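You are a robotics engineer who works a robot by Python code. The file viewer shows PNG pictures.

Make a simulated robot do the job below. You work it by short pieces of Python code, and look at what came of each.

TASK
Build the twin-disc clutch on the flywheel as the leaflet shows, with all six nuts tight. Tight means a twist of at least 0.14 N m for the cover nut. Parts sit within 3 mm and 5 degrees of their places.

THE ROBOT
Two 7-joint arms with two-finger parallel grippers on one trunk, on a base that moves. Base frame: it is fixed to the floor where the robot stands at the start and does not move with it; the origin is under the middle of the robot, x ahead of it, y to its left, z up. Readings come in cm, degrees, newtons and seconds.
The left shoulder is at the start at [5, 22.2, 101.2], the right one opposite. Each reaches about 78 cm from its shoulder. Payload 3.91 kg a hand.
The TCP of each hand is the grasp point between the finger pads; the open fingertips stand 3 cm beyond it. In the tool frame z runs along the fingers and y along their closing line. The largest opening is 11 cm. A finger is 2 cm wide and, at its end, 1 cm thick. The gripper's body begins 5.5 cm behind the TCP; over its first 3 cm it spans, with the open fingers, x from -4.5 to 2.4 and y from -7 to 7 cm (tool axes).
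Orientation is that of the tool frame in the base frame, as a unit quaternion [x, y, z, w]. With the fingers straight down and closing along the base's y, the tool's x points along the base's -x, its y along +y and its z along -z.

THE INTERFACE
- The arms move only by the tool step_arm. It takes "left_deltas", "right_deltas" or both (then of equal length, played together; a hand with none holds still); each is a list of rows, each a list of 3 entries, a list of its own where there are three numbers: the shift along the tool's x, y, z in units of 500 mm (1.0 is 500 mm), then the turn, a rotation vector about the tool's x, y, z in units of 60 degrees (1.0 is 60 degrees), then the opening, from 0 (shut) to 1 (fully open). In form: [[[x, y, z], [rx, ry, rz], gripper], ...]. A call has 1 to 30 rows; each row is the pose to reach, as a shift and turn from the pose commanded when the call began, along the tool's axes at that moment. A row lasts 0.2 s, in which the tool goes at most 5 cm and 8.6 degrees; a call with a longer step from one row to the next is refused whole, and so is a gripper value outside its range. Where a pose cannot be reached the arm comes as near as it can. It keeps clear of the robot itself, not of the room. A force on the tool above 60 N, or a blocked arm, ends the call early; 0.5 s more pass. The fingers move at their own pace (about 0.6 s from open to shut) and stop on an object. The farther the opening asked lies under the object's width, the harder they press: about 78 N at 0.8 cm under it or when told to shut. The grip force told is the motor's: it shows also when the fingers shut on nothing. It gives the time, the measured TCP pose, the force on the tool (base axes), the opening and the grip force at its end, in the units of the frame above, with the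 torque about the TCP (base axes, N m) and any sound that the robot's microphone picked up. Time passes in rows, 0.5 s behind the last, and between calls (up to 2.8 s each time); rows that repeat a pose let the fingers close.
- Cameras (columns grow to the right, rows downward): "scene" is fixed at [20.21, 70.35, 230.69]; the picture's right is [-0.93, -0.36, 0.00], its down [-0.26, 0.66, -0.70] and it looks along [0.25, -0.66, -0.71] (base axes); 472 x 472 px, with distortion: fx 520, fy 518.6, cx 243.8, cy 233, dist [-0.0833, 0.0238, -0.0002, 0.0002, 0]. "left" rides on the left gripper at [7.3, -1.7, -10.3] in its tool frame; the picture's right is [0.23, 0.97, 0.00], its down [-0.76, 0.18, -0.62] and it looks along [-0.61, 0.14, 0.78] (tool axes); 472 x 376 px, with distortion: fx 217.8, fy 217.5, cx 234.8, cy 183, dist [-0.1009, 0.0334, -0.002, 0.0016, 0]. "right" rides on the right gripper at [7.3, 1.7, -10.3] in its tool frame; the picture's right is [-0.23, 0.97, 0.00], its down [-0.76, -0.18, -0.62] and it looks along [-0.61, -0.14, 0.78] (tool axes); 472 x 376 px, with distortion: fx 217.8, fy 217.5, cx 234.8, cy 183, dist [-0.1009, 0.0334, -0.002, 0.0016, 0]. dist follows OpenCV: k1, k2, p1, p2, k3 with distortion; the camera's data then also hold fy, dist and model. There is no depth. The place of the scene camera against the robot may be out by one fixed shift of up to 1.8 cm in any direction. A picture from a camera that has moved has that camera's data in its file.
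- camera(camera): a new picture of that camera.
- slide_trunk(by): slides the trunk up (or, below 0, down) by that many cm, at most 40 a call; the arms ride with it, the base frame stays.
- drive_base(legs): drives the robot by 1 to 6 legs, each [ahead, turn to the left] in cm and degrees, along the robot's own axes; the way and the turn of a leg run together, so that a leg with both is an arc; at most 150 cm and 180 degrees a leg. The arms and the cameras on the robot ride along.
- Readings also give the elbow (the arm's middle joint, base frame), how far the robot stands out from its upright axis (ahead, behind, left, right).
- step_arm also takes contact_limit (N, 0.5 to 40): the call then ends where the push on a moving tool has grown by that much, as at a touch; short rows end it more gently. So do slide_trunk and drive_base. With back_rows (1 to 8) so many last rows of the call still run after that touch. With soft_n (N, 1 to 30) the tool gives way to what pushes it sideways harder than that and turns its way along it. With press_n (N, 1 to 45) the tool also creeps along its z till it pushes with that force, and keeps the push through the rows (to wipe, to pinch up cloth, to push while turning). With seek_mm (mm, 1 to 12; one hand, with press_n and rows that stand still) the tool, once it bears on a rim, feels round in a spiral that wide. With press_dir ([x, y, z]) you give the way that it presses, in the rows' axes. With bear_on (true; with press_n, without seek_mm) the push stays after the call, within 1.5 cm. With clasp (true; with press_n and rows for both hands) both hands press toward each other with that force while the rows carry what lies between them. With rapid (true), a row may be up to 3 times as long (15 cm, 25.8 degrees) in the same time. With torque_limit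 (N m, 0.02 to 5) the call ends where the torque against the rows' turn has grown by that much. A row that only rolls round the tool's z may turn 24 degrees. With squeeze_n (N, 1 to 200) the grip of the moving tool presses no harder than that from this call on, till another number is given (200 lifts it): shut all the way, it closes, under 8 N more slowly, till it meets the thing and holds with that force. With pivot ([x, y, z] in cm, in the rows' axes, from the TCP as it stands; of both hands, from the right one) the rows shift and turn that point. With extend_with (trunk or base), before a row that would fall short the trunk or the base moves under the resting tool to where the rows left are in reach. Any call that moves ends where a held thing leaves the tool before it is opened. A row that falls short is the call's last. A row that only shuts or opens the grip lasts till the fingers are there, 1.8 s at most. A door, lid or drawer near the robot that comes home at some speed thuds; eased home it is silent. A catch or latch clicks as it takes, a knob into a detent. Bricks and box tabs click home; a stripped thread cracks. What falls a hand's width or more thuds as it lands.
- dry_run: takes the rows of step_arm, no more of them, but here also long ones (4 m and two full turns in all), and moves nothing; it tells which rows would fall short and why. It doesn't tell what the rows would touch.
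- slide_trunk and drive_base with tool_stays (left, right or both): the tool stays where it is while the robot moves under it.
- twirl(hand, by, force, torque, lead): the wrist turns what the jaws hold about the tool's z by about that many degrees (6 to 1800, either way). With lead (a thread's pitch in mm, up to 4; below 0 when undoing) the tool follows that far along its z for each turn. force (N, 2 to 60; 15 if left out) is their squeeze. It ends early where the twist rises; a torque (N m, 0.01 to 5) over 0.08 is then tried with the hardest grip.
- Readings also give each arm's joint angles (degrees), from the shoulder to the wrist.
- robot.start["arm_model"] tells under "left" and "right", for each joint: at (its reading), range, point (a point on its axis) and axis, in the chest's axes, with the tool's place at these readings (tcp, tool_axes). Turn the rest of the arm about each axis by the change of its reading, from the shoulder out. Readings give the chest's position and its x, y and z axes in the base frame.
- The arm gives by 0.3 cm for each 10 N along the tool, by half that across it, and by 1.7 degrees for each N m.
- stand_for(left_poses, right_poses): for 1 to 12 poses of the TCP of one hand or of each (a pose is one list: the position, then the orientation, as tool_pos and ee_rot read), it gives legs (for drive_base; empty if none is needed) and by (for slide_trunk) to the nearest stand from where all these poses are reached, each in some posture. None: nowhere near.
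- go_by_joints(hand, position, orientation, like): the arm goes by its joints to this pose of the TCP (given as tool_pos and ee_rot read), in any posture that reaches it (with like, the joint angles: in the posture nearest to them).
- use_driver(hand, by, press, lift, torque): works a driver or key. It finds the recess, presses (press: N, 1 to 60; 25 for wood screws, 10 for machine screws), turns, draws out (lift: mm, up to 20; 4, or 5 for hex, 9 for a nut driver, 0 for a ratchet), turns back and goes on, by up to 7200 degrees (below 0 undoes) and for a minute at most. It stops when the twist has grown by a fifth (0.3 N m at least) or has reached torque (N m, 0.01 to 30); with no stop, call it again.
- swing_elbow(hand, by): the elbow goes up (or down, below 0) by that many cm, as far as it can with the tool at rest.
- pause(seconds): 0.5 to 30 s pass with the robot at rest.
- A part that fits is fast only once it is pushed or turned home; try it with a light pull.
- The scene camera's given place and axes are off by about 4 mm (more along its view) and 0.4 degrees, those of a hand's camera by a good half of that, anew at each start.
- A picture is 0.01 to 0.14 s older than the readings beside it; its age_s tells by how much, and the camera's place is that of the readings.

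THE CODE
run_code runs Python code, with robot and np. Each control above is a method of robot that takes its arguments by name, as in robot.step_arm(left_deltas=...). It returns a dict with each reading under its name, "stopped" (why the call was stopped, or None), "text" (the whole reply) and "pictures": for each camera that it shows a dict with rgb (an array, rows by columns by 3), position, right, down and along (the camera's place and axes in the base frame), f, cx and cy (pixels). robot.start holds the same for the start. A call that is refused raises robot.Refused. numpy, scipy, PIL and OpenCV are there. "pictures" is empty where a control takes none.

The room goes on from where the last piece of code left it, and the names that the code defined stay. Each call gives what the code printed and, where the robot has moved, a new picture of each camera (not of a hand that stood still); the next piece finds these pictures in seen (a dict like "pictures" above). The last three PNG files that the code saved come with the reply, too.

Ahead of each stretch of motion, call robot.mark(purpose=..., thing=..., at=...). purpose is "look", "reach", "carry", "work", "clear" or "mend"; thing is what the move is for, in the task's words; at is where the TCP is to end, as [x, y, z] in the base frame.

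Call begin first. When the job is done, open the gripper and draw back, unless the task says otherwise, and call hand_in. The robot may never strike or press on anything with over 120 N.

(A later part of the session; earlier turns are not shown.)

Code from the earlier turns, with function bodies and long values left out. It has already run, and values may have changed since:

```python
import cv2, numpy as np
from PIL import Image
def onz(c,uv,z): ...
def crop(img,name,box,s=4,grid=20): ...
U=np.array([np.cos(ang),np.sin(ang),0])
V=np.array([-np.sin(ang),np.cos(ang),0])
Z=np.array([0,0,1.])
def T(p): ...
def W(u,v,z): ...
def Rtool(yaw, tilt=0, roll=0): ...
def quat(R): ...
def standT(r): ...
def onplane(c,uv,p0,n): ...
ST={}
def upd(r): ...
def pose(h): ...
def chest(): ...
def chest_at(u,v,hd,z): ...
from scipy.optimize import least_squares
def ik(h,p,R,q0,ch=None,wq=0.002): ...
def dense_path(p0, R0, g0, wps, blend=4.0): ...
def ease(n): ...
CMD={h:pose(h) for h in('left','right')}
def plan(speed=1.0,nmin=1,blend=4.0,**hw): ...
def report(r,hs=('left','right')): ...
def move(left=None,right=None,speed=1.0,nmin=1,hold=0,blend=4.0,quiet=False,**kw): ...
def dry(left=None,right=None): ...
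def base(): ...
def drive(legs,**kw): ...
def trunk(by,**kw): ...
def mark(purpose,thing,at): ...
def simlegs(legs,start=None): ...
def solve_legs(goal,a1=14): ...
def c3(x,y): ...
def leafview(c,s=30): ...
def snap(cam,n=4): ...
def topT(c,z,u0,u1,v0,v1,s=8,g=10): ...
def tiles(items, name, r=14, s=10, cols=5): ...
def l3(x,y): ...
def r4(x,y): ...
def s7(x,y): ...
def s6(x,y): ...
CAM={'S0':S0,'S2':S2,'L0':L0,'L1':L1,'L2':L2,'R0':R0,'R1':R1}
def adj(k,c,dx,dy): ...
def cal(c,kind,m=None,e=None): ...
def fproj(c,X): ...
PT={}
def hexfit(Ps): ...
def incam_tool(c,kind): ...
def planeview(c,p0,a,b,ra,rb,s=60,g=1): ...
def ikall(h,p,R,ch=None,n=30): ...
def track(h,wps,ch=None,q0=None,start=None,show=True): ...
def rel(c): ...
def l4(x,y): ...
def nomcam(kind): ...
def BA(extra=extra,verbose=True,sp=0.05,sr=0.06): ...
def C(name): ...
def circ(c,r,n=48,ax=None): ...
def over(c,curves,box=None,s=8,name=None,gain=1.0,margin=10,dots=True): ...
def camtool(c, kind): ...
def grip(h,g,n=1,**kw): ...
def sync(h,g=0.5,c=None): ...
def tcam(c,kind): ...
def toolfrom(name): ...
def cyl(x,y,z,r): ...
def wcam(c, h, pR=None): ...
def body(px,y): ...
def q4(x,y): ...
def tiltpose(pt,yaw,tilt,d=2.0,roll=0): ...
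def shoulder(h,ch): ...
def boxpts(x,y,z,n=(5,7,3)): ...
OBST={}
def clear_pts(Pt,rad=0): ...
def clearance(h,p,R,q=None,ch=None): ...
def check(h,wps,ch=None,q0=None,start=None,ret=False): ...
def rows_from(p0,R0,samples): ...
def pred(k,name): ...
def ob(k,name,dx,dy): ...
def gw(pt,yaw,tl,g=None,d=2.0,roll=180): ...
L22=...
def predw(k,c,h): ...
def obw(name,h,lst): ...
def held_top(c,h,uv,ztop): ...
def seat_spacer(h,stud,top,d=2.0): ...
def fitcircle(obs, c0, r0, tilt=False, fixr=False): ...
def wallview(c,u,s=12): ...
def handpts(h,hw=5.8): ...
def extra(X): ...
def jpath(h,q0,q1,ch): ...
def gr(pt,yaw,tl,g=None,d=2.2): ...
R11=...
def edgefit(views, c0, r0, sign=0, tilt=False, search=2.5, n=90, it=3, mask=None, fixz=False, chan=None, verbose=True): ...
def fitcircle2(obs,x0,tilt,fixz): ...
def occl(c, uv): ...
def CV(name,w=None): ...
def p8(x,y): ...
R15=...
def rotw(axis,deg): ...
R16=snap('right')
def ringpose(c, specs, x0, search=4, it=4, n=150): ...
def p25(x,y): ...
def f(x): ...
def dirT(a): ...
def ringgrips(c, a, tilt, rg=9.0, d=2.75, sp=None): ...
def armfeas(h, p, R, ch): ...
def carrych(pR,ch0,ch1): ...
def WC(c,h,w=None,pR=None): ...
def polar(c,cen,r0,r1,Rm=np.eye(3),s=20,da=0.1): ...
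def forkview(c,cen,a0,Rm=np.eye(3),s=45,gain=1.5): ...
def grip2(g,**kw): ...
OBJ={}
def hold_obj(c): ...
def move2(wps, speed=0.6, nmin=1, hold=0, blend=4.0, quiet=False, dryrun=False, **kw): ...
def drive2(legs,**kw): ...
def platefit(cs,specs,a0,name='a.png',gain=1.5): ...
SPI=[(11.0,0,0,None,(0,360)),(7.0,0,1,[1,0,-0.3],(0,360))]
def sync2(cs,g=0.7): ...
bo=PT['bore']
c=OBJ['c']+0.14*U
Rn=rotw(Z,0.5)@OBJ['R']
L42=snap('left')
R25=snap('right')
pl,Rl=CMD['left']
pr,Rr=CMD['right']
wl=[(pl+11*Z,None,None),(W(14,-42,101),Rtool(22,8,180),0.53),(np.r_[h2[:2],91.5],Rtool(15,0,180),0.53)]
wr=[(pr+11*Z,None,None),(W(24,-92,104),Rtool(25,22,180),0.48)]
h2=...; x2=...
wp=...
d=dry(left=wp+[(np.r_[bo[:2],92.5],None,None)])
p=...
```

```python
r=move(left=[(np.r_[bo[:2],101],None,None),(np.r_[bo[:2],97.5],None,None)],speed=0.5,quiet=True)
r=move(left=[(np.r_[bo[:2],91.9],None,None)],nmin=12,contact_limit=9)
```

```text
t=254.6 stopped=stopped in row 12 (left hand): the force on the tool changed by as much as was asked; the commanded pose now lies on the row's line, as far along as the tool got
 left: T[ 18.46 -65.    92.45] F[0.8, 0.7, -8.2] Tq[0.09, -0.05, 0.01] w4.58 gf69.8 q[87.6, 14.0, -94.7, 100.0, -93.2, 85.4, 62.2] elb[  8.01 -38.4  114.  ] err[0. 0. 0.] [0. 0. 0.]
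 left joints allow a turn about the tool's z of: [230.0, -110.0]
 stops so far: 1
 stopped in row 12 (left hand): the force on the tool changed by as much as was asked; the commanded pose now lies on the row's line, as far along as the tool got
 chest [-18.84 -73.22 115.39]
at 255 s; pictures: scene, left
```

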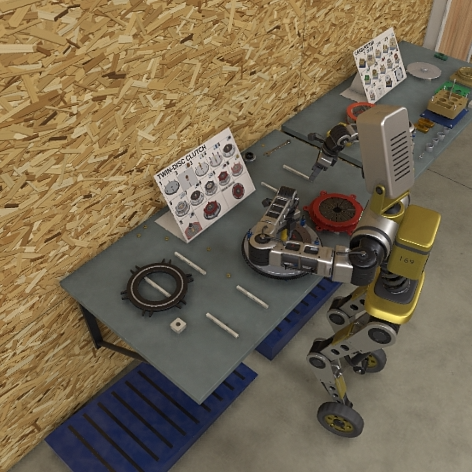

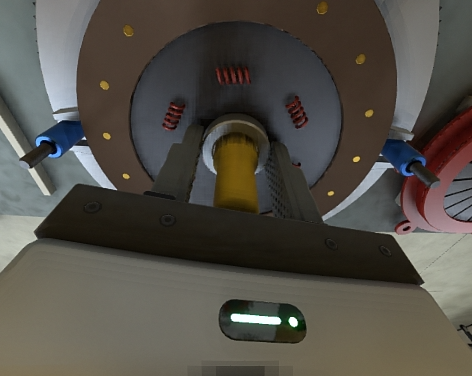

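```python
mark('clear','clutch disc',CMD['left'][0]+10*Z)
r=grip('left',0.53)
vp=[(CV('L3',8.8),None),(CV('L9',5.5),None),(CV('L29',6.6),None),(CV('L17',4),None),(CV('L19',4),None),(CV('L18',4),None)]
xo=edgefit(vp,(42.09,-21.79,84.1),11.0,sign=1,chan=[0.2,0.5,0.3],tilt=True,search=3)
xi=edgefit(vp,(42.09,-21.79,84.1),7.0,sign=-1,chan=[0.2,0.5,0.3],tilt=True,search=3)
ims=[np.clip(topT(C(n),84.1,26,58,-38,-6,20,2)*1.6,0,255).astype(np.uint8) for n in('L3','L29')]
Image.fromarray(np.hstack(ims)).save('a.png')
ims=[np.clip(topT(C(n),82.9,26,58,-42,-10,20,2)*1.6,0,255).astype(np.uint8) for n in('L9','L17')]
Image.fromarray(np.hstack(ims)).save('b.png')
Image.fromarray(np.vstack([forkview(C(n),W(42.09,-21.79,84.1),0,gain=2.0) for n in('L3','L9','L29','L19')])).save('c.png')
```

```text
t=255.1 stopped=None
 left: T[ 18.48 -65.1   92.48] F[0.6, 0.0, -0.3] Tq[-0.01, 0.0, -0.03] w5.86 gf0.1 q[87.6, 13.9, -94.6, 100.0, -93.2, 85.4, 62.3] elb[  7.5  -38.75 114.02] err[-0.01 -0.1   0.03] [-0.11  0.03 -0.  ]
 left_mean force: [-0.25, 0.27, -2.84]
 right_mean force: [-0.06, 0.0, -0.21]
 left joints allow a turn about the tool's z of: [230.0, -110.0]
 stops so far: 1
 chest [-18.87 -73.22 115.41]
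c [ 42.18 -21.9   83.93] r 11.07 lean [-1.56 -1.51] med 0.042 [65, 48, 37, 60, 37, 37]
c [ 42.32 -21.96  84.13] r 6.82 lean [-4.31  0.5 ] med 0.046 [79, 37, 68, 55, 28, 28]
at 255 s; pictures: scene, left, a.png, b.png, c.png
```

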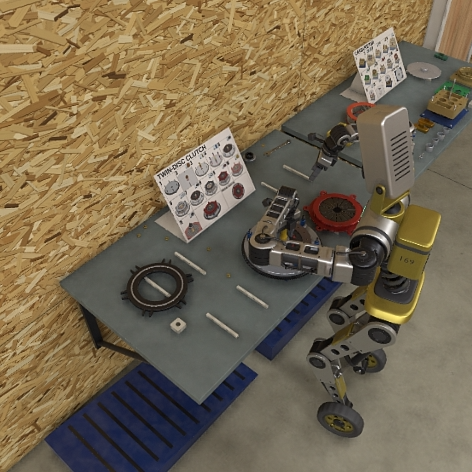

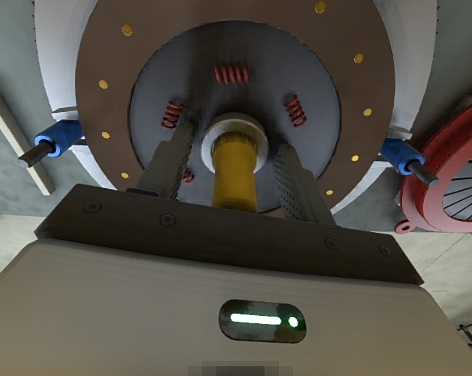

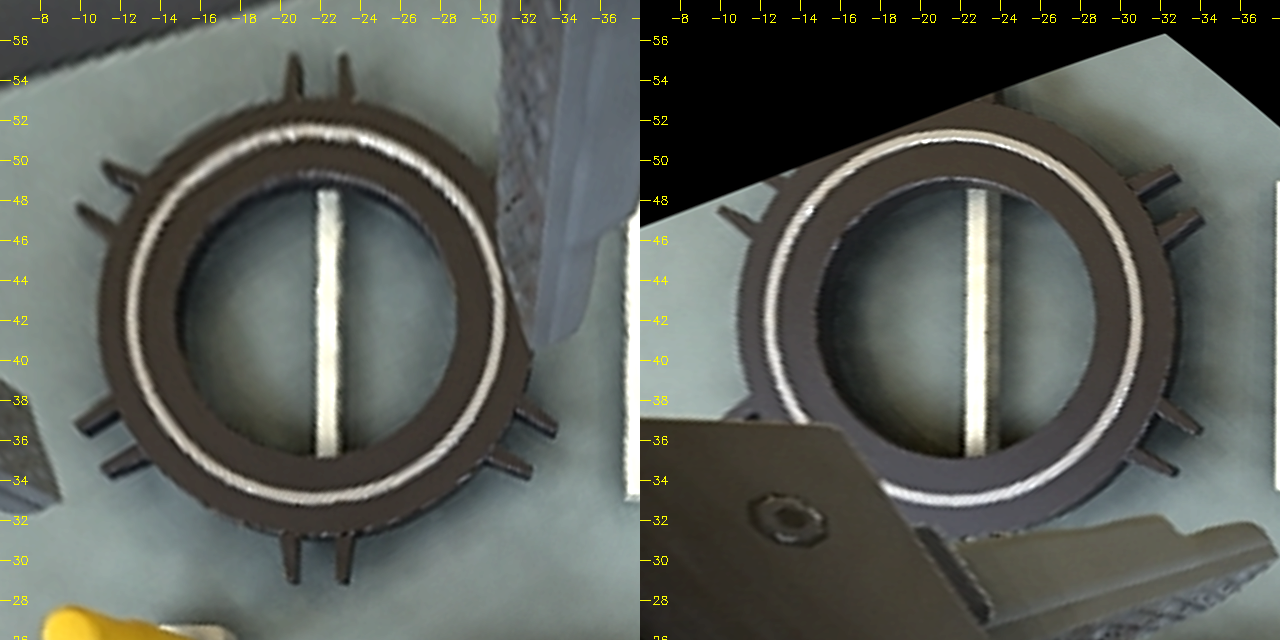

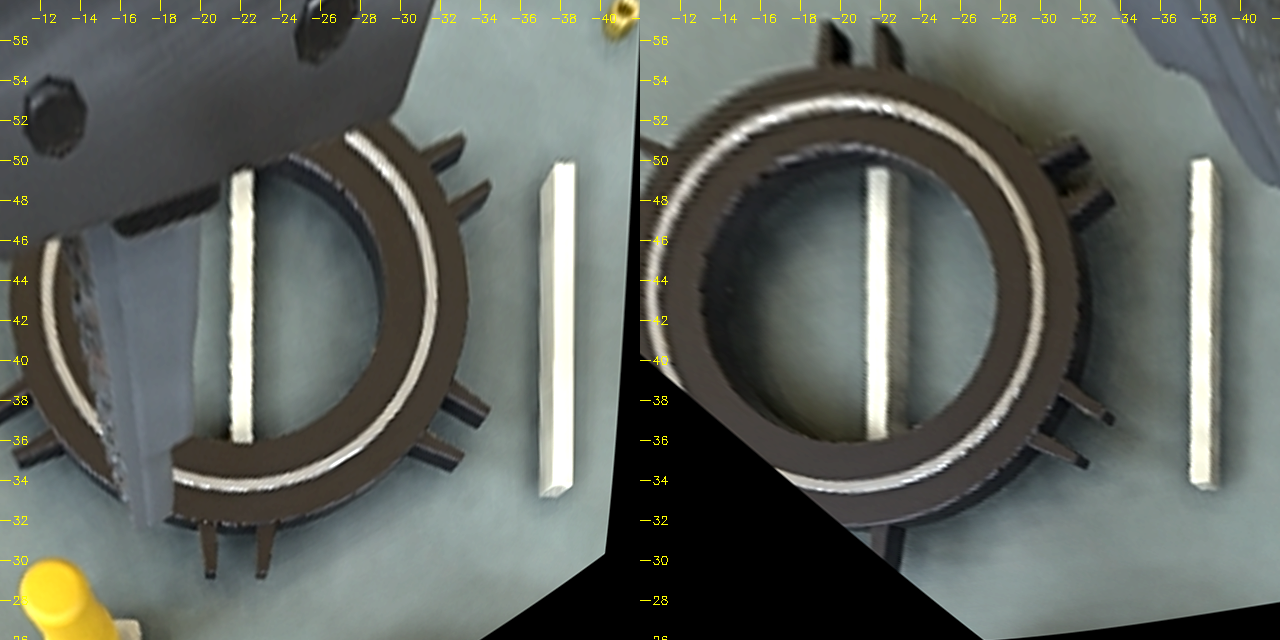

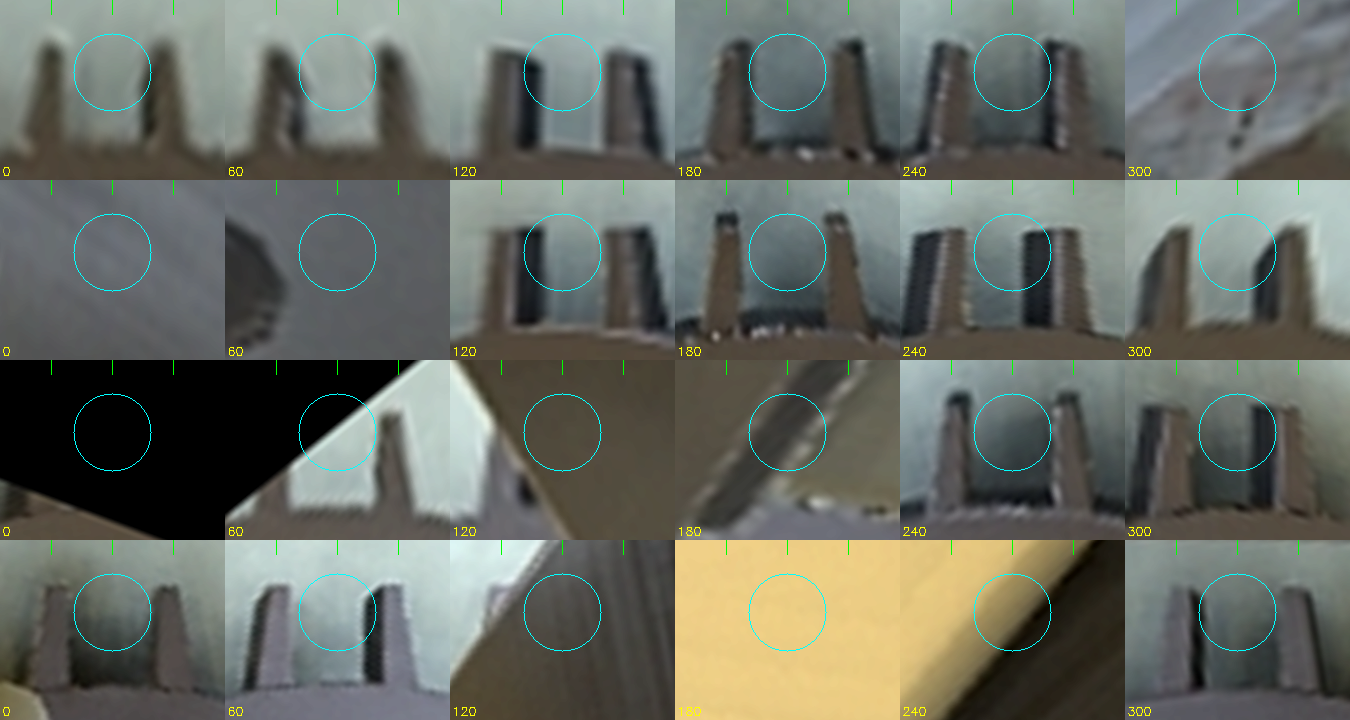

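```python
cc_,a_,_=hexfit([T(PT['e%d'%k]) for k in range(1,7)]);print(cc_,abs(a_),np.degrees(np.angle(a_)))
CAM['R15']=R15;CAM['R11']=R11;CAM['R16']=R16
def radial(c,cen,a,s=45):
    # view on the vertical radial plane through the cover's axis (true only for things lying in that plane)
    return planeview(c,cen*[1,1,0],dirT(a),-Z,(4,15),(-88,-81),s,1)
crop(np.clip(R15['rgb']*2.0,0,255).astype(np.uint8),'a.png',(0,0,150,250),5,10)
crop(np.clip(R11['rgb']*2.5,0,255).astype(np.uint8),'b.png',(0,110,170,290),6,10)
crop(np.clip(L22['rgb']*1.2,0,255).astype(np.uint8),'c.png',(215,0,420,150),6,10)
```

```text
[ 14.32 -96.93  83.53] 12.638512342562757 89.59565774215734
at 255 s; pictures: a.png, b.png, c.png
```

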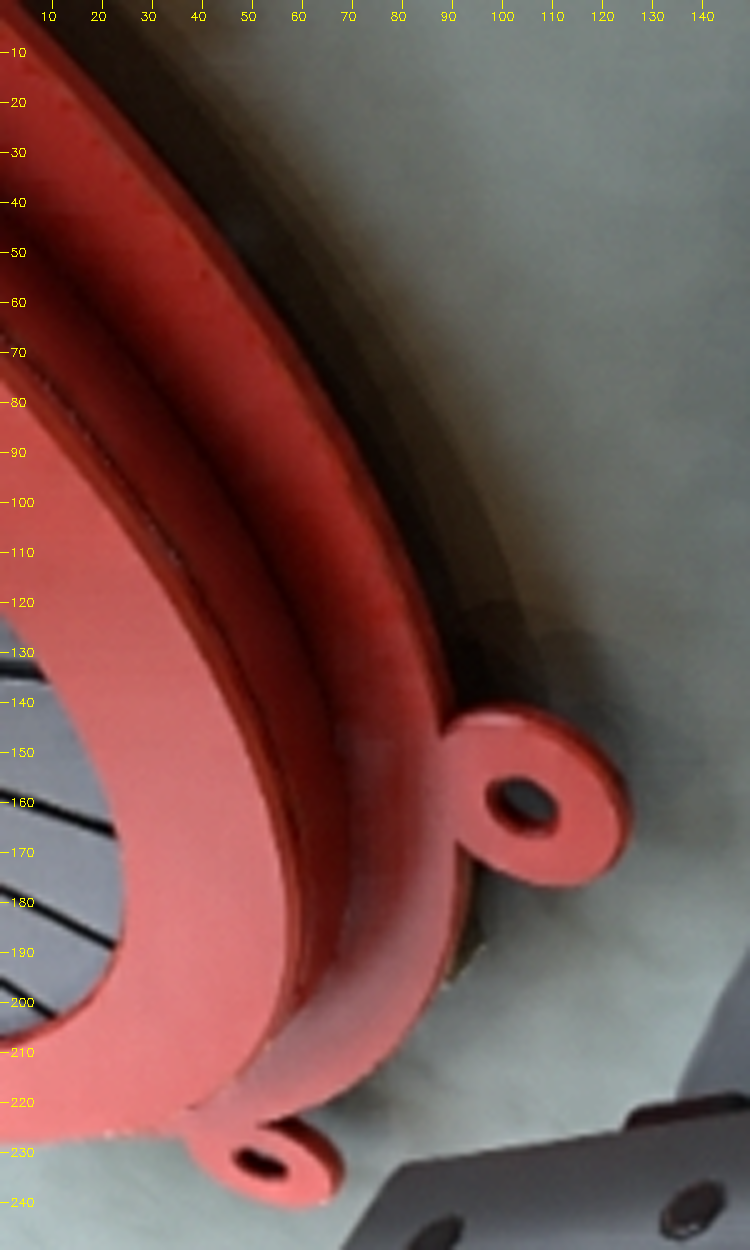

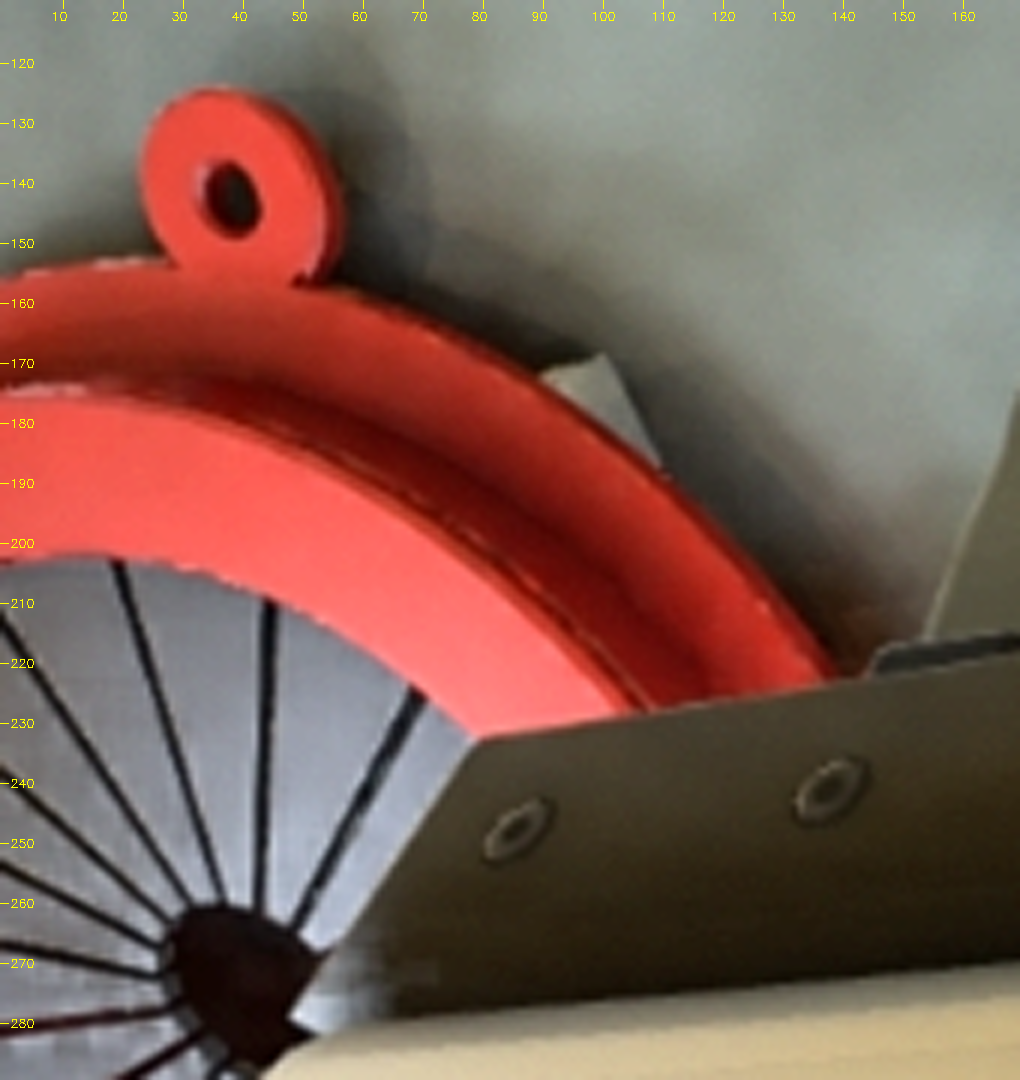

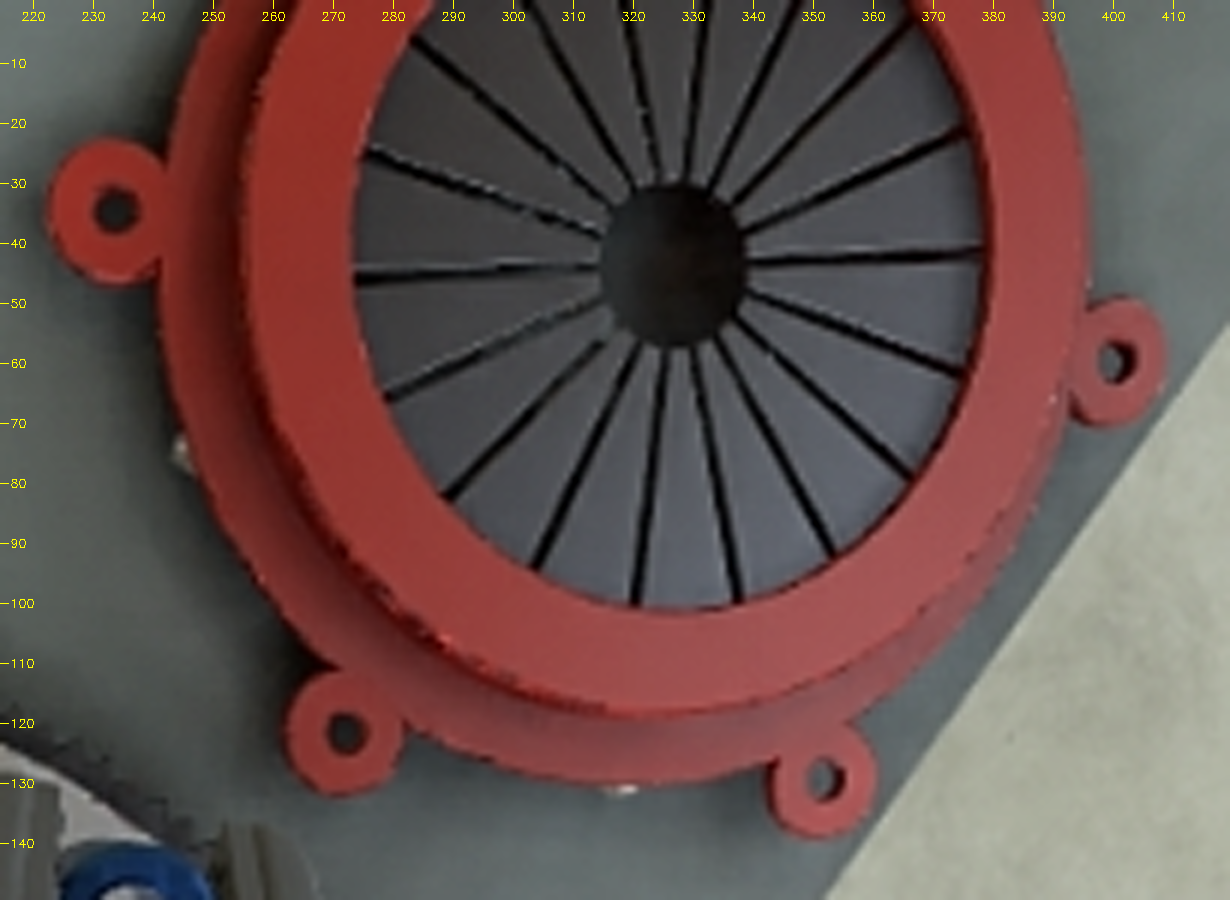

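```python
vc=[(CV('L22',1.7),None),(CV('L1',11),None),(CV('R1',11),None),(CV('R10',3.9),None),(CV('R14',6.3),None),(CV('R15',5.9),None),(CV('R11',3.9),None),(CV('R26',5.2),None),(CV('R3',11),None)]
red=[1,-0.5,-0.5]
print('flange');xf=edgefit(vc,(14.32,-96.93,83.5),11.6,sign=-1,chan=red,search=4)
print('ring inner');xr=edgefit(vc,(14.32,-96.93,86.0),7.0,sign=1,chan=red,search=6,it=4)
print('hole');xh=edgefit([vc[0],vc[1],vc[2],vc[3],vc[8]],(14.32,-96.93,85.8),1.65,sign=0,search=3)
def r5(x,y): return (x/5-0.4,y/5-0.4)
def r6(x,y): return (x/6-0.42,110+y/6-0.42)
def l6(x,y): return (215+x/6-0.42,y/6-0.42)
print('drum top');xt=fitcircle2([(C('R15'),[r5(*p) for p in[(5,400),(120,530),(220,690),(275,840),(282,960),(250,1050)]]),(C('R11'),[r6(*p) for p in[(20,398),(200,410),(400,510),(540,630),(610,705)]]),(C('L22'),[l6(*p) for p in[(275,60),(250,230),(300,460),(420,620),(660,712),(860,660)]])],np.r_[14.3,-96.9,86,9.5,0,0],False,False)
print('drum foot');fitcircle2([(C('R15'),[r5(*p) for p in[(20,265),(150,405),(260,560),(325,710),(349,860)]]),(C('R11'),[r6(*p) for p in[(230,378),(420,450),(580,560),(700,690)]])],np.r_[14.3,-96.9,83.5,9.5,0,0],False,True)
e=PT['e1'];print('ear');edgefit([(CV('L22',1.7),(20,160)),(CV('L25',1.7),(20,160)),(CV('L6',2.6),(20,160))],T(e),1.45,sign=-1,chan=red,fixz=True,n=40)
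print('ear hole');edgefit([(CV('L22',1.7),None),(CV('L25',1.7),None),(CV('L6',2.6),None)],T(e),0.5,sign=1,chan=red,fixz=True,n=30,search=1.5)
cen=W(*xr[:3])
ims=[over(C('L22'),[circ(cen,xr[3],90),circ(cen-0.4*Z,xr[3],90),circ(cen-0.8*Z,xr[3],90)],box=(330,0,400,110),s=9,gain=1.4),over(C('R10'),[circ(cen,xr[3],90),circ(cen-0.4*Z,xr[3],90),circ(cen-0.8*Z,xr[3],90)],box=(95,110,175,220),s=9,gain=2)]
Image.fromarray(np.hstack(ims)).save('a.png')
```

```text
flange
c [ 14.34 -96.95  83.36] r 11.66 lean [ 0. -0.] med 0.036 [51, 60, 80, 59, 39, 29, 16, 13, 58]
ring inner
c [ 14.37 -96.94  84.85] r 7.60 lean [ 0. -0.] med 0.035 [65, 90, 90, 55, 45, 17, 14, 26, 81]
hole
c [ 14.32 -96.93  84.58] r 1.79 lean [0. 0.] med 0.026 [86, 85, 88, 87, 84]
drum top
c [ 14.35 -96.92  84.94] r 9.94 lean [ 0. -0.] med 0.029 [6, 5, 6]
drum foot
c [ 15.07 -97.46  83.5 ] r 9.18 lean [ 0. -0.] med 0.020 [5, 4]
ear
c [ 14.41 -84.31  83.58] r 1.53 lean [-0.  0.] med 0.034 [40, 40, 40]
ear hole
c [ 14.43 -84.25  83.58] r 0.43 lean [-0.  0.] med 0.023 [30, 30, 30]
at 255 s; pictures: a.png
```

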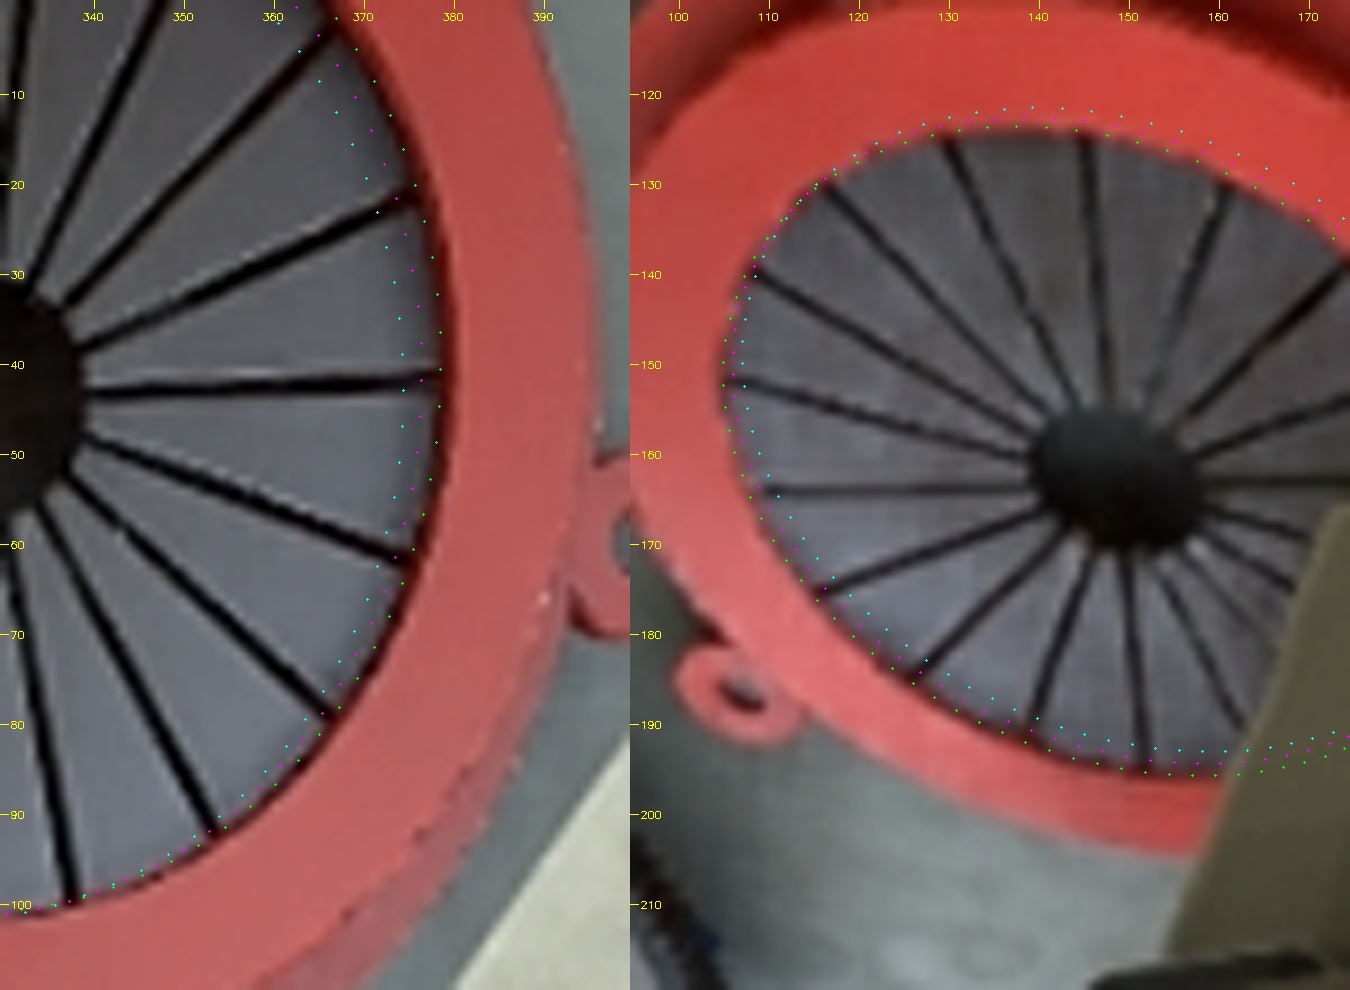

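```python
def armfeas7(h,p,R,ch):
    m=armfeas(h,p,R,ch);cp,cR=ch;s=1 if h=='left' else -1
    w=cR.T@(p-19*R[:,2]-cp)-np.array([5,22.2*s,0]);w[1]*=s;D=min(np.linalg.norm(w),58.7)
    fa=np.degrees(np.arctan2(w[1],w[0]))-np.degrees(np.arccos(D/58.75));x=cR.T@R[:,0];yaw=np.degrees(np.arctan2(s*x[1],x[0]))
    j7=(yaw-fa+180)%360-180
    return min(m,172-abs(j7))
def eargrips(c,a,dev=0,d=2.6):
    return {'left':(c+12.75*dirT(a)+d*Z,Rtool(a-dev,0,180)),'right':(c-12.75*dirT(a)+d*Z,Rtool(a+180+dev,0,180))}
def bestst(gs,v,us,hds,z=115.3):
    return max((round(min(armfeas7(h,*g[h],chest_at(u,v,hd,z)) for g in gs for h in g)),hd,u) for hd in hds for u in us if u<=-14.3-abs(hd)*0.085)
for v in(-64,-60,-56,-52,-48):
    print('v',v)
    for a,tl in((90,20),(90,25),(98,25),(150,25),(142,25)):
        p1=bestst([ringgrips(W(42.1,-21.8,83.5),a,tl)],v,(-16,-17,-18.5),range(0,50,2))
        p2=[(rot,bestst([ringgrips(W(18.5,-64.95,z),a+rot,tl) for z in(90,98.5)],v,(-18,-22,-26),range(-40,20,2))) for rot in(-30,-90)]
        print('  plate',a,tl,p1,p2)
    for a in(30,90):
        p3=bestst([eargrips(W(14.3,-96.9,83.3),a)],v,(-19,-22,-26),range(-70,0,2))
        p4=[(rot,bestst([eargrips(W(18.5,-64.95,z),a+rot) for z in(91,98)],v,(-22,-26,-30),range(-50,30,2))) for rot in(0,60)]
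        print('  cover',a,p3,p4)
```

```text
v -64
  plate 90 20 (-67, 26, -17) [(-30, (33, -8, -26)), (-90, (17, 18, -18))]
  plate 90 25 (-53, 26, -17) [(-30, (30, -6, -26)), (-90, (19, 18, -18))]
  plate 98 25 (-44, 28, -17) [(-30, (28, -6, -26)), (-90, (13, 18, -18))]
  plate 150 25 (-53, 42, -18.5) [(-30, (31, 4, -26)), (-90, (30, -6, -26))]
  plate 142 25 (-47, 40, -18.5) [(-30, (28, 4, -26)), (-90, (32, -8, -26))]
  cover 30 (20, -56, -26) [(0, (35, -14, -26)), (60, (29, 2, -30))]
  cover 90 (21, -48, -19) [(0, (29, 2, -30)), (60, (35, 10, -26))]
v -60
  plate 90 20 (-42, 24, -17) [(-30, (33, -12, -26)), (-90, (15, 14, -18))]
  plate 90 25 (-28, 24, -17) [(-30, (29, -10, -26)), (-90, (16, 16, -18))]
  plate 98 25 (-20, 26, -17) [(-30, (27, -10, -26)), (-90, (12, 18, -18))]
  plate 150 25 (-34, 40, -18.5) [(-30, (33, 0, -26)), (-90, (29, -10, -26))]
  plate 142 25 (-27, 38, -18.5) [(-30, (30, 0, -26)), (-90, (32, -12, -26))]
  cover 30 (26, -54, -26) [(0, (32, -14, -26)), (60, (31, 8, -30))]
  cover 90 (17, -44, -19) [(0, (31, 8, -30)), (60, (35, 4, -26))]
v -56
  plate 90 20 (-15, 20, -16) [(-30, (33, -16, -26)), (-90, (13, -22, -26))]
  plate 90 25 (-5, 22, -17) [(-30, (29, -14, -26)), (-90, (13, 12, -18))]
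  plate 98 25 (-3, 24, -17) [(-30, (28, -14, -26)), (-90, (16, -18, -26))]
  plate 150 25 (-19, 38, -18.5) [(-30, (33, -8, -26)), (-90, (29, -14, -26))]
  plate 142 25 (-11, 36, -18.5) [(-30, (33, -4, -26)), (-90, (31, -16, -26))]
  cover 30 (31, -56, -22) [(0, (28, -12, -26)), (60, (27, 6, -30))]
  cover 90 (11, -40, -19) [(0, (27, 6, -30)), (60, (34, -2, -26))]
v -52
  plate 90 20 (4, 20, -16) [(-30, (35, -20, -26)), (-90, (17, -24, -26))]
  plate 90 25 (13, 20, -16) [(-30, (30, -18, -26)), (-90, (15, -24, -26))]
  plate 98 25 (16, 22, -17) [(-30, (30, -18, -26)), (-90, (21, -22, -26))]
  plate 150 25 (-6, 36, -18.5) [(-30, (34, -16, -26)), (-90, (30, -18, -26))]
  plate 142 25 (-1, 32, -18.5) [(-30, (34, -12, -26)), (-90, (32, -20, -26))]
  cover 30 (36, -54, -19) [(0, (24, -10, -26)), (60, (23, 4, -30))]
  cover 90 (3, -36, -19) [(0, (23, 4, -30)), (60, (33, -8, -26))]
v -48
  plate 90 20 (19, 18, -16) [(-30, (37, -24, -26)), (-90, (22, -26, -26))]
  plate 90 25 (24, 20, -16) [(-30, (32, -22, -26)), (-90, (20, -26, -26))]
  plate 98 25 (26, 22, -17) [(-30, (32, -20, -26)), (-90, (25, -24, -26))]
  plate 150 25 (4, 30, -17) [(-30, (33, -20, -26)), (-90, (32, -22, -26))]
  plate 142 25 (18, 30, -17) [(-30, (36, -20, -26)), (-90, (34, -24, -26))]
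  cover 30 (0, -54, -19) [(0, (19, -14, -22)), (60, (21, 0, -30))]
  cover 90 (-4, -30, -19) [(0, (21, 0, -30)), (60, (32, -16, -22))]
at 255 s; pictures: none, as the robot has not moved
```

```python
OBST['fly']=(18.5,-64.95,15.5,90.6);del OBST['discs'];del OBST['inter']
cpl=W(42.1,-21.8,83.5);G2=ringgrips(cpl,94,25)
b0=(T(ST['chest position'])[:2],base()[1]);goal=np.array([-17.2,-51,22])
def f(x): return simlegs([[-9,52],[x[0],32],[x[1],x[2]]],b0)[-1]-goal
s=least_squares(f,[20,8,-78]);x=s.x;legs=[[-9,52],[x[0],32],[x[1],x[2]]];print(legs,s.fun);print(simlegs(legs,b0)[::5])
chF=chest_at(*goal,chest()[0][2])
ready={h:carrych((G2[h][0]-9*dirT(20)+17*Z,G2[h][1]),chF,chest()) for h in G2}
print({h:T(ready[h][0]) for h in ready})
pl,_=CMD['left']
wl=[(np.r_[pl[:2],102],None,None),(*ready['left'],0.48)]
wr=[(*ready['right'],0.48)]
ql=check('left',wl);qr=check('right',wr);d=dry(left=wl,right=wr)
for h,q in(('left',ql),('right',qr)):
    check(h,[(G2[h][0]+8*Z,G2[h][1],None),(*G2[h],None)],chF,q,carrych(ready[h],chest(),chF))
```

```text
[[-9, 52], [np.float64(18.163147596548104), 32], [np.float64(12.498612590874174), np.float64(-75.8916299779884)]] [-0. -0. -0.]
[[-19.3  -73.34  16.49]
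 [-21.37 -74.21  29.49]
 [-23.19 -75.53  42.49]
 [-24.66 -77.23  55.49]
 [-25.18 -77.96  67.49]
 [-23.74 -73.66  75.49]
 [-22.91 -69.2   83.49]
 [-22.72 -64.67  91.49]
 [-23.08 -60.42  94.1 ]
 [-22.79 -57.33  75.12]
 [-21.5  -54.49  56.15]
 [-19.37 -52.23  37.18]]
{'left': array([ 34.58, -45.38, 102.99]), 'right': array([ 33.33, -63.34, 102.99])}
 end q [  94.   34.  -87.   83. -101.   74.   33.] elb [  2. -30. 117.] err 0.00 margin 22 {'tool': 4.7, 'tE': 9.3, 'tD': 9.8, 'tA': 9.9}
 end q [  92.   13.  -84.   84. -114.   96.   87.] elb [ 21. -91. 117.] err 0.00 margin 12 {'tool': 11.1, 'tB': 13.3, 'tC': 13.6, 'tD': 14.1}
10 rows; every row is in reach
 end q [  77.   13.  -89.   38. -101.   54.   10.] elb [  4. -13. 109.] err 0.00 margin 36 {'press': 4.6, 'table': 7.2, 'block': 8.1, 'wall': 26.9}
 end q [  77.    1.  -92.   48. -123.   71.   72.] elb [ 22. -57. 109.] err 0.00 margin 22 {'press': 4.6, 'table': 7.2, 'tool': 8.1, 'tA': 9.6}
at 255 s; pictures: scene
```

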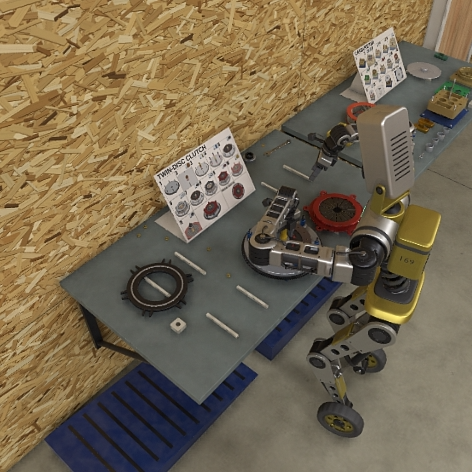

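```python
import inspect
print(wl, wr, legs)
print(T(cpl), [ (h,T(G2[h][0])) for h in G2])
print(base(), chest())
print('SPI' in globals(), SPI if 'SPI' in globals() else None)
```

```text
[(array([ 56.15, -60.99, 102.  ]), None, None), (array([ 77.72, -47.57, 102.99]), array([[ 0.84, -0.39,  0.39],
       [-0.35, -0.92, -0.16],
       [ 0.42,  0.  , -0.91]]), 0.48)] [(array([ 70.77, -64.18, 102.99]), array([[ 0.84, -0.39,  0.39],
       [-0.35, -0.92, -0.16],
       [ 0.42,  0.  , -0.91]]), 0.48)] [[-9, 52], [np.float64(18.163147596548104), 32], [np.float64(12.498612590874174), np.float64(-75.8916299779884)]]
[ 42.1 -21.8  83.5] [('left', array([ 40.31, -12.9 ,  85.99])), ('right', array([ 41.57, -30.86,  85.99]))]
(array([-18.4 , -73.46]), np.float64(13.891629977988384)) (array([ 18.16, -56.81, 115.41]), array([[ 1.  ,  0.08,  0.  ],
       [-0.08,  1.  ,  0.  ],
       [-0.  ,  0.  ,  1.  ]]))
True [(11.0, 0, 0, None, (0, 360)), (7.0, 0, 1, [1, 0, -0.3], (0, 360))]
at 255 s; pictures: none, as the robot has not moved
```

```python
for n_,w in (('wl',wl),('wr',wr)):
    for p,R,g in w: print(n_,T(p),None if R is None else np.round(R.T@U,2),g)
print(T(CMD['left'][0]),T(CMD['right'][0]))
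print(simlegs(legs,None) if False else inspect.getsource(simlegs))
```

```text
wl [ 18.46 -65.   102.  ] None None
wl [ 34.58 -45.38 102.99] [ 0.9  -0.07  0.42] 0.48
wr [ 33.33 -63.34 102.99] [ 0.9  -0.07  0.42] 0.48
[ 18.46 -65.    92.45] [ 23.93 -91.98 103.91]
at 255 s; pictures: none, as the robot has not moved
```

```python
mark('reach','pressure plate',G2['right'][0])
r=move(left=wl,right=wr)
if not r['stopped']:
    r=drive(legs)
print(T(pose('left')[0]),T(pose('right')[0]))
```

```text
t=257.7 stopped=None
 left: T[ 34.49 -45.29 102.97] F[-0.5, 0.8, 0.8] Tq[0.02, 0.02, 0.04] w5.34 gf0.1 q[92.7, 33.9, -85.8, 83.0, -101.5, 74.7, 32.6] elb[  2.18 -29.75 116.92] err[-0.06  0.11 -0.02] [-0.09  0.06  0.24]
 right: T[ 33.35 -63.48 103.18] F[-0.3, -0.9, -0.1] Tq[-0.01, 0.0, -0.01] w5.23 gf0.1 q[90.8, 13.0, -82.4, 84.4, -115.1, 96.9, 86.2] elb[ 20.91 -90.91 116.26] err[-0.02 -0.14  0.19] [ 0.07 -0.    0.03]
 left joints allow a turn about the tool's z of: [200.0, -140.0]
 right joints allow a turn about the tool's z of: [100.0, -260.0]
 stops so far: 1
 chest [-18.99 -73.27 115.81]
t=265.6 stopped=None
 left: T[ 31.55 -15.56 102.96] F[-1.2, -0.9, -0.7] Tq[-0.06, 0.02, -0.01] w5.34 gf0.1 q[92.7, 33.9, -85.7, 82.9, -101.5, 74.7, 32.5] elb[ -2.72  -4.94 116.92] err[0. 0. 0.] [0. 0. 0.]
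 right: T[ 33.09 -33.68 103.14] F[-0.5, -1.1, -0.2] Tq[0.0, 0.0, 0.0] w5.23 gf0.0 q[90.8, 13.0, -82.3, 84.4, -115.1, 96.8, 86.1] elb[ 24.98 -63.14 116.4 ] err[0. 0. 0.] [0. 0. 0.]
 stops so far: 1
 chest [-17.3  -51.11 115.78]
base (array([-17.25, -50.96]), np.float64(22.291629977988386))
[ 31.55 -15.56 102.96] [ 33.09 -33.68 103.14]
at 266 s; pictures: scene, right, left
```

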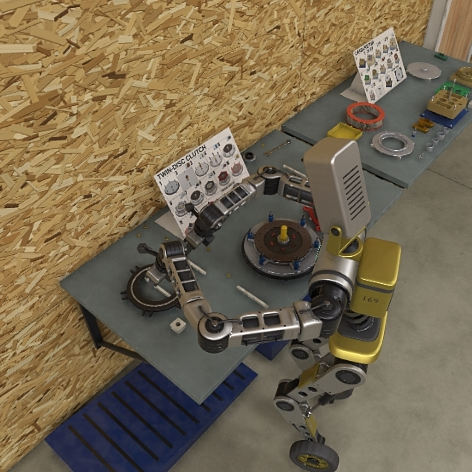

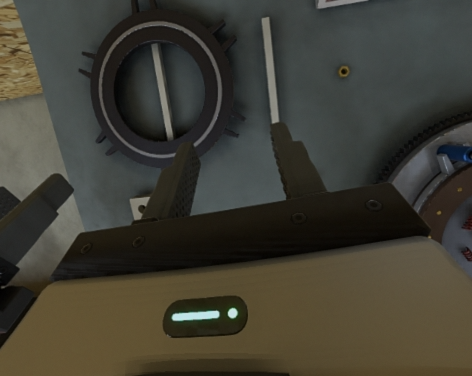

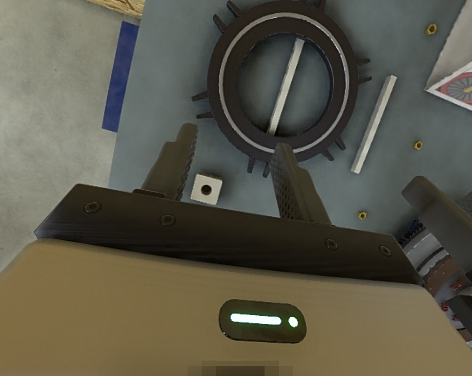

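```python
cL=snap('left');cR=snap('right')
sync('left',0.7,cL);sync('right',0.7,cR)
SPP=[(11.0,0,0,None,(0,360)),(7.0,0,0,None,(0,360))]
ims=[];res={}
for h,c in(('left',cL),('right',cR)):
    cc=WC(c,h)
    th=np.linspace(0,2*np.pi,121)
    cv=[W(42.1,-21.8,84.1)+r_*(np.outer(np.cos(th),U)+np.outer(np.sin(th),V)) for r_ in(7,11)]+[W(42.1,-21.8,84.4)+9.1*(np.outer(np.cos(th),U)+np.outer(np.sin(th),V))]
    box=(190,0,390,190) if h=='left' else (65,0,265,190)
    over(cc,cv,box,4,h+'.png',2.0)
    res[h]=cc
```

```text
at 266 s; pictures: left.png, right.png
```

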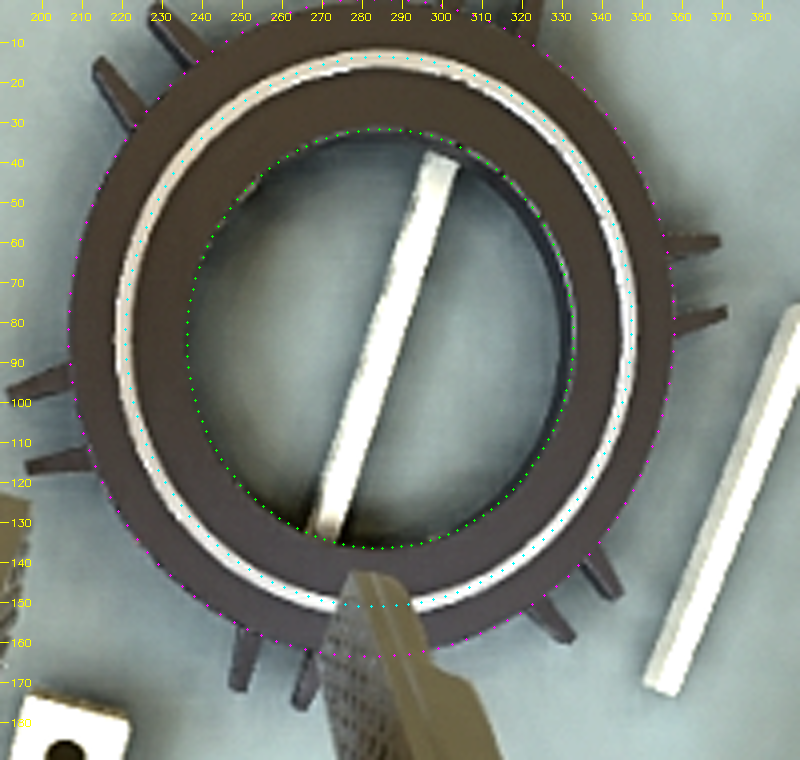

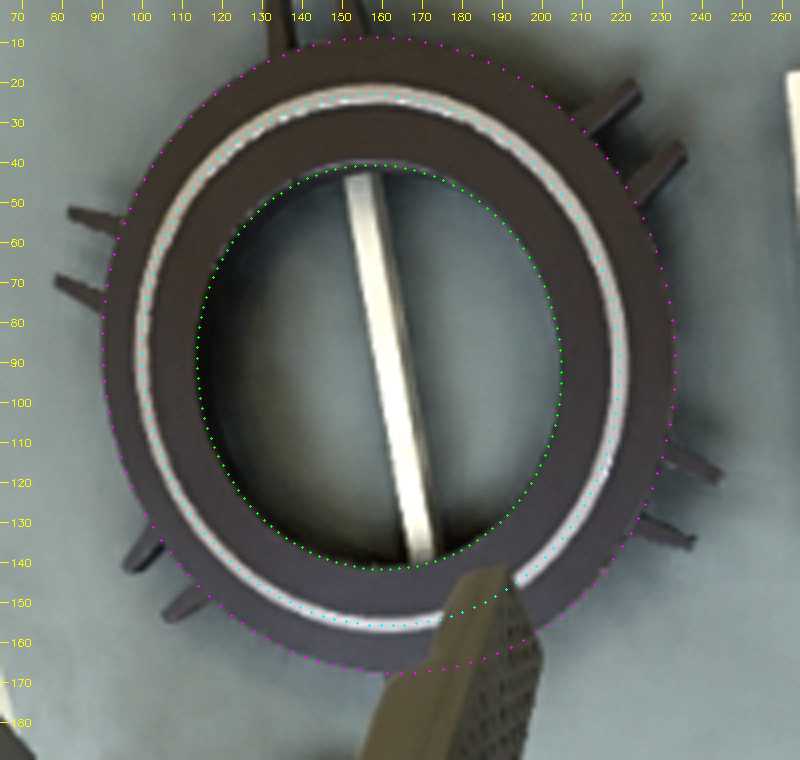

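```python
ims=[]
for h in res:
    x,cv=ringpose(res[h],[(11.0,0,1,[1,1,1],(0,360)),(8.8,0.3,1,[1,1,1],(0,360)),(9.4,0.3,-1,[1,1,1],(0,360))],(42.1,-21.8,84.1,0,0),search=3)
    ims.append(forkview(res[h],W(42.1,-21.8,84.1),0,gain=2.0))
Image.fromarray(np.vstack(ims)).save('a.png')
G2=ringgrips(cpl,94,25)
up=lambda h,dz,g=None:(G2[h][0]+dz*Z,G2[h][1],g)
d=dry(left=[up('left',2,0.48),up('left',0)],right=[up('right',2,0.48),up('right',0)])
```

```text
centre [ 42.02 -21.75  84.05] lean deg [-0.16  0.25] med px 0.25 [97, 138, 136]
centre [ 42.12 -21.82  84.15] lean deg [-0.01 -0.11] med px 0.25 [89, 133, 132]
6 rows; every row is in reach
at 266 s; pictures: scene, a.png
```

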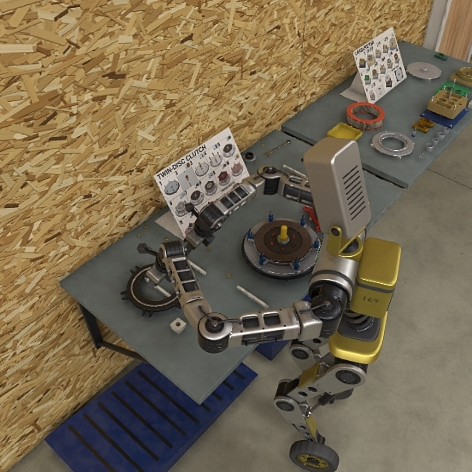

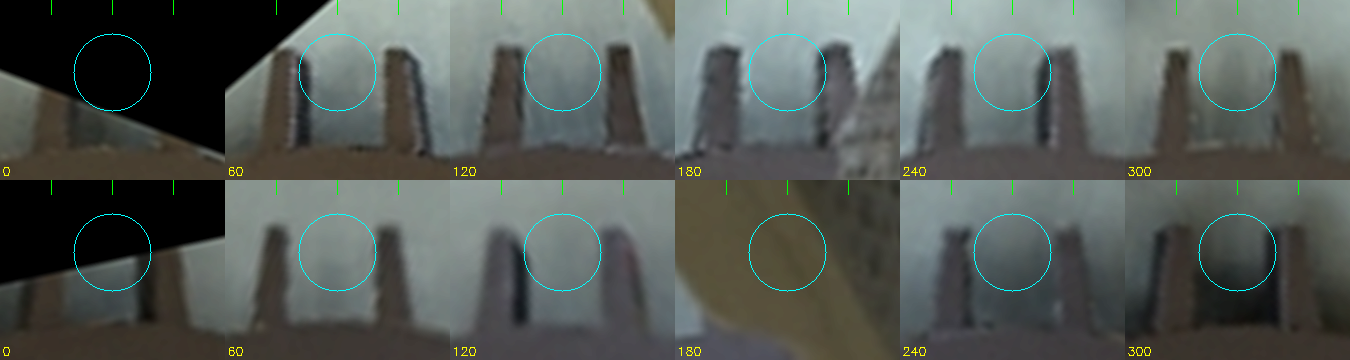

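```python
mark('reach','pressure plate',G2['right'][0])
r=move(left=[up('left',5,0.5),up('left',2)],right=[up('right',5,0.5),up('right',2)])
cL=snap('left',3);cR=snap('right',3)
for h,c in(('left',cL),('right',cR)):
    print(h,T(pose(h)[0])-T(up(h,2)[0]),T(camtool(c,h[0].upper())[0])-T(up(h,2)[0]))
```

```text
t=267.4 stopped=None
 left: T[ 40.36 -12.91  88.06] F[-0.5, -0.4, -0.1] Tq[-0.01, 0.01, -0.01] w5.45 gf0.1 q[78.1, 12.7, -86.8, 39.1, -102.0, 56.8, 9.9] elb[  4.04 -13.32 109.79] err[ 0.04 -0.02  0.07] [0.08 0.2  0.11]
 right: T[ 41.38 -30.72  88.11] F[0.3, 0.3, 0.2] Tq[-0.03, -0.03, 0.03] w5.44 gf0.0 q[77.8, 2.0, -89.2, 50.3, -123.3, 73.9, 72.4] elb[ 22.45 -57.55 109.72] err[-0.14  0.19  0.12] [ 0.06  0.31 -0.25]
 left joints allow a turn about the tool's z of: [180.0, -160.0]
 right joints allow a turn about the tool's z of: [110.0, -250.0]
 stops so far: 1
 chest [-17.3  -51.11 115.78]
left [ 0.04 -0.01  0.07] [ 0.21  0.02 -0.  ]
right [-0.19  0.14  0.12] [ 0.01  0.07 -0.13]
at 267 s; pictures: scene, right, left
```

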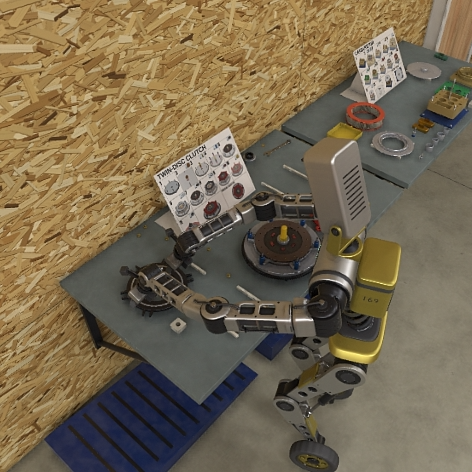

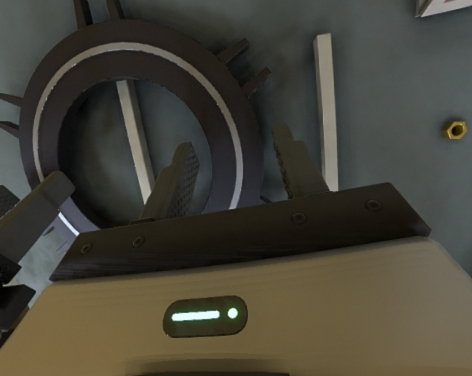

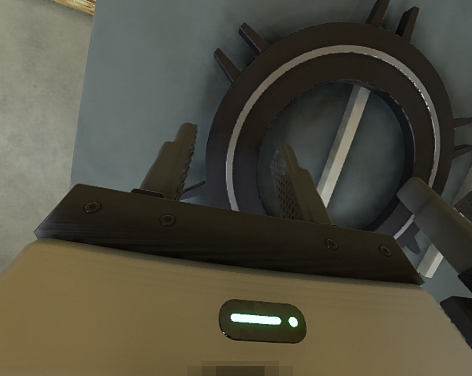

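```python
cc=WC(cR,'right')
for uv in [(315,36),(330,36),(325,185),(337,185)]:
    print(uv,T(onz(cc,uv,82.9)))
p,R=G2['right']
for y in (2.72,3.72):
    print([T(p+R@np.array([0,s*y,3.0])) for s in(1,-1)])
```

```text
(315, 36) [ 49.73 -37.55  82.9 ]
(330, 36) [ 49.57 -38.61  82.9 ]
(325, 185) [ 38.45 -37.58  82.9 ]
(337, 185) [ 38.33 -38.56  82.9 ]
[array([ 43.02, -33.48,  83.27]), array([ 42.64, -28.06,  83.27])]
[array([ 43.09, -34.48,  83.27]), array([ 42.57, -27.06,  83.27])]
at 267 s; pictures: none, as the robot has not moved
```

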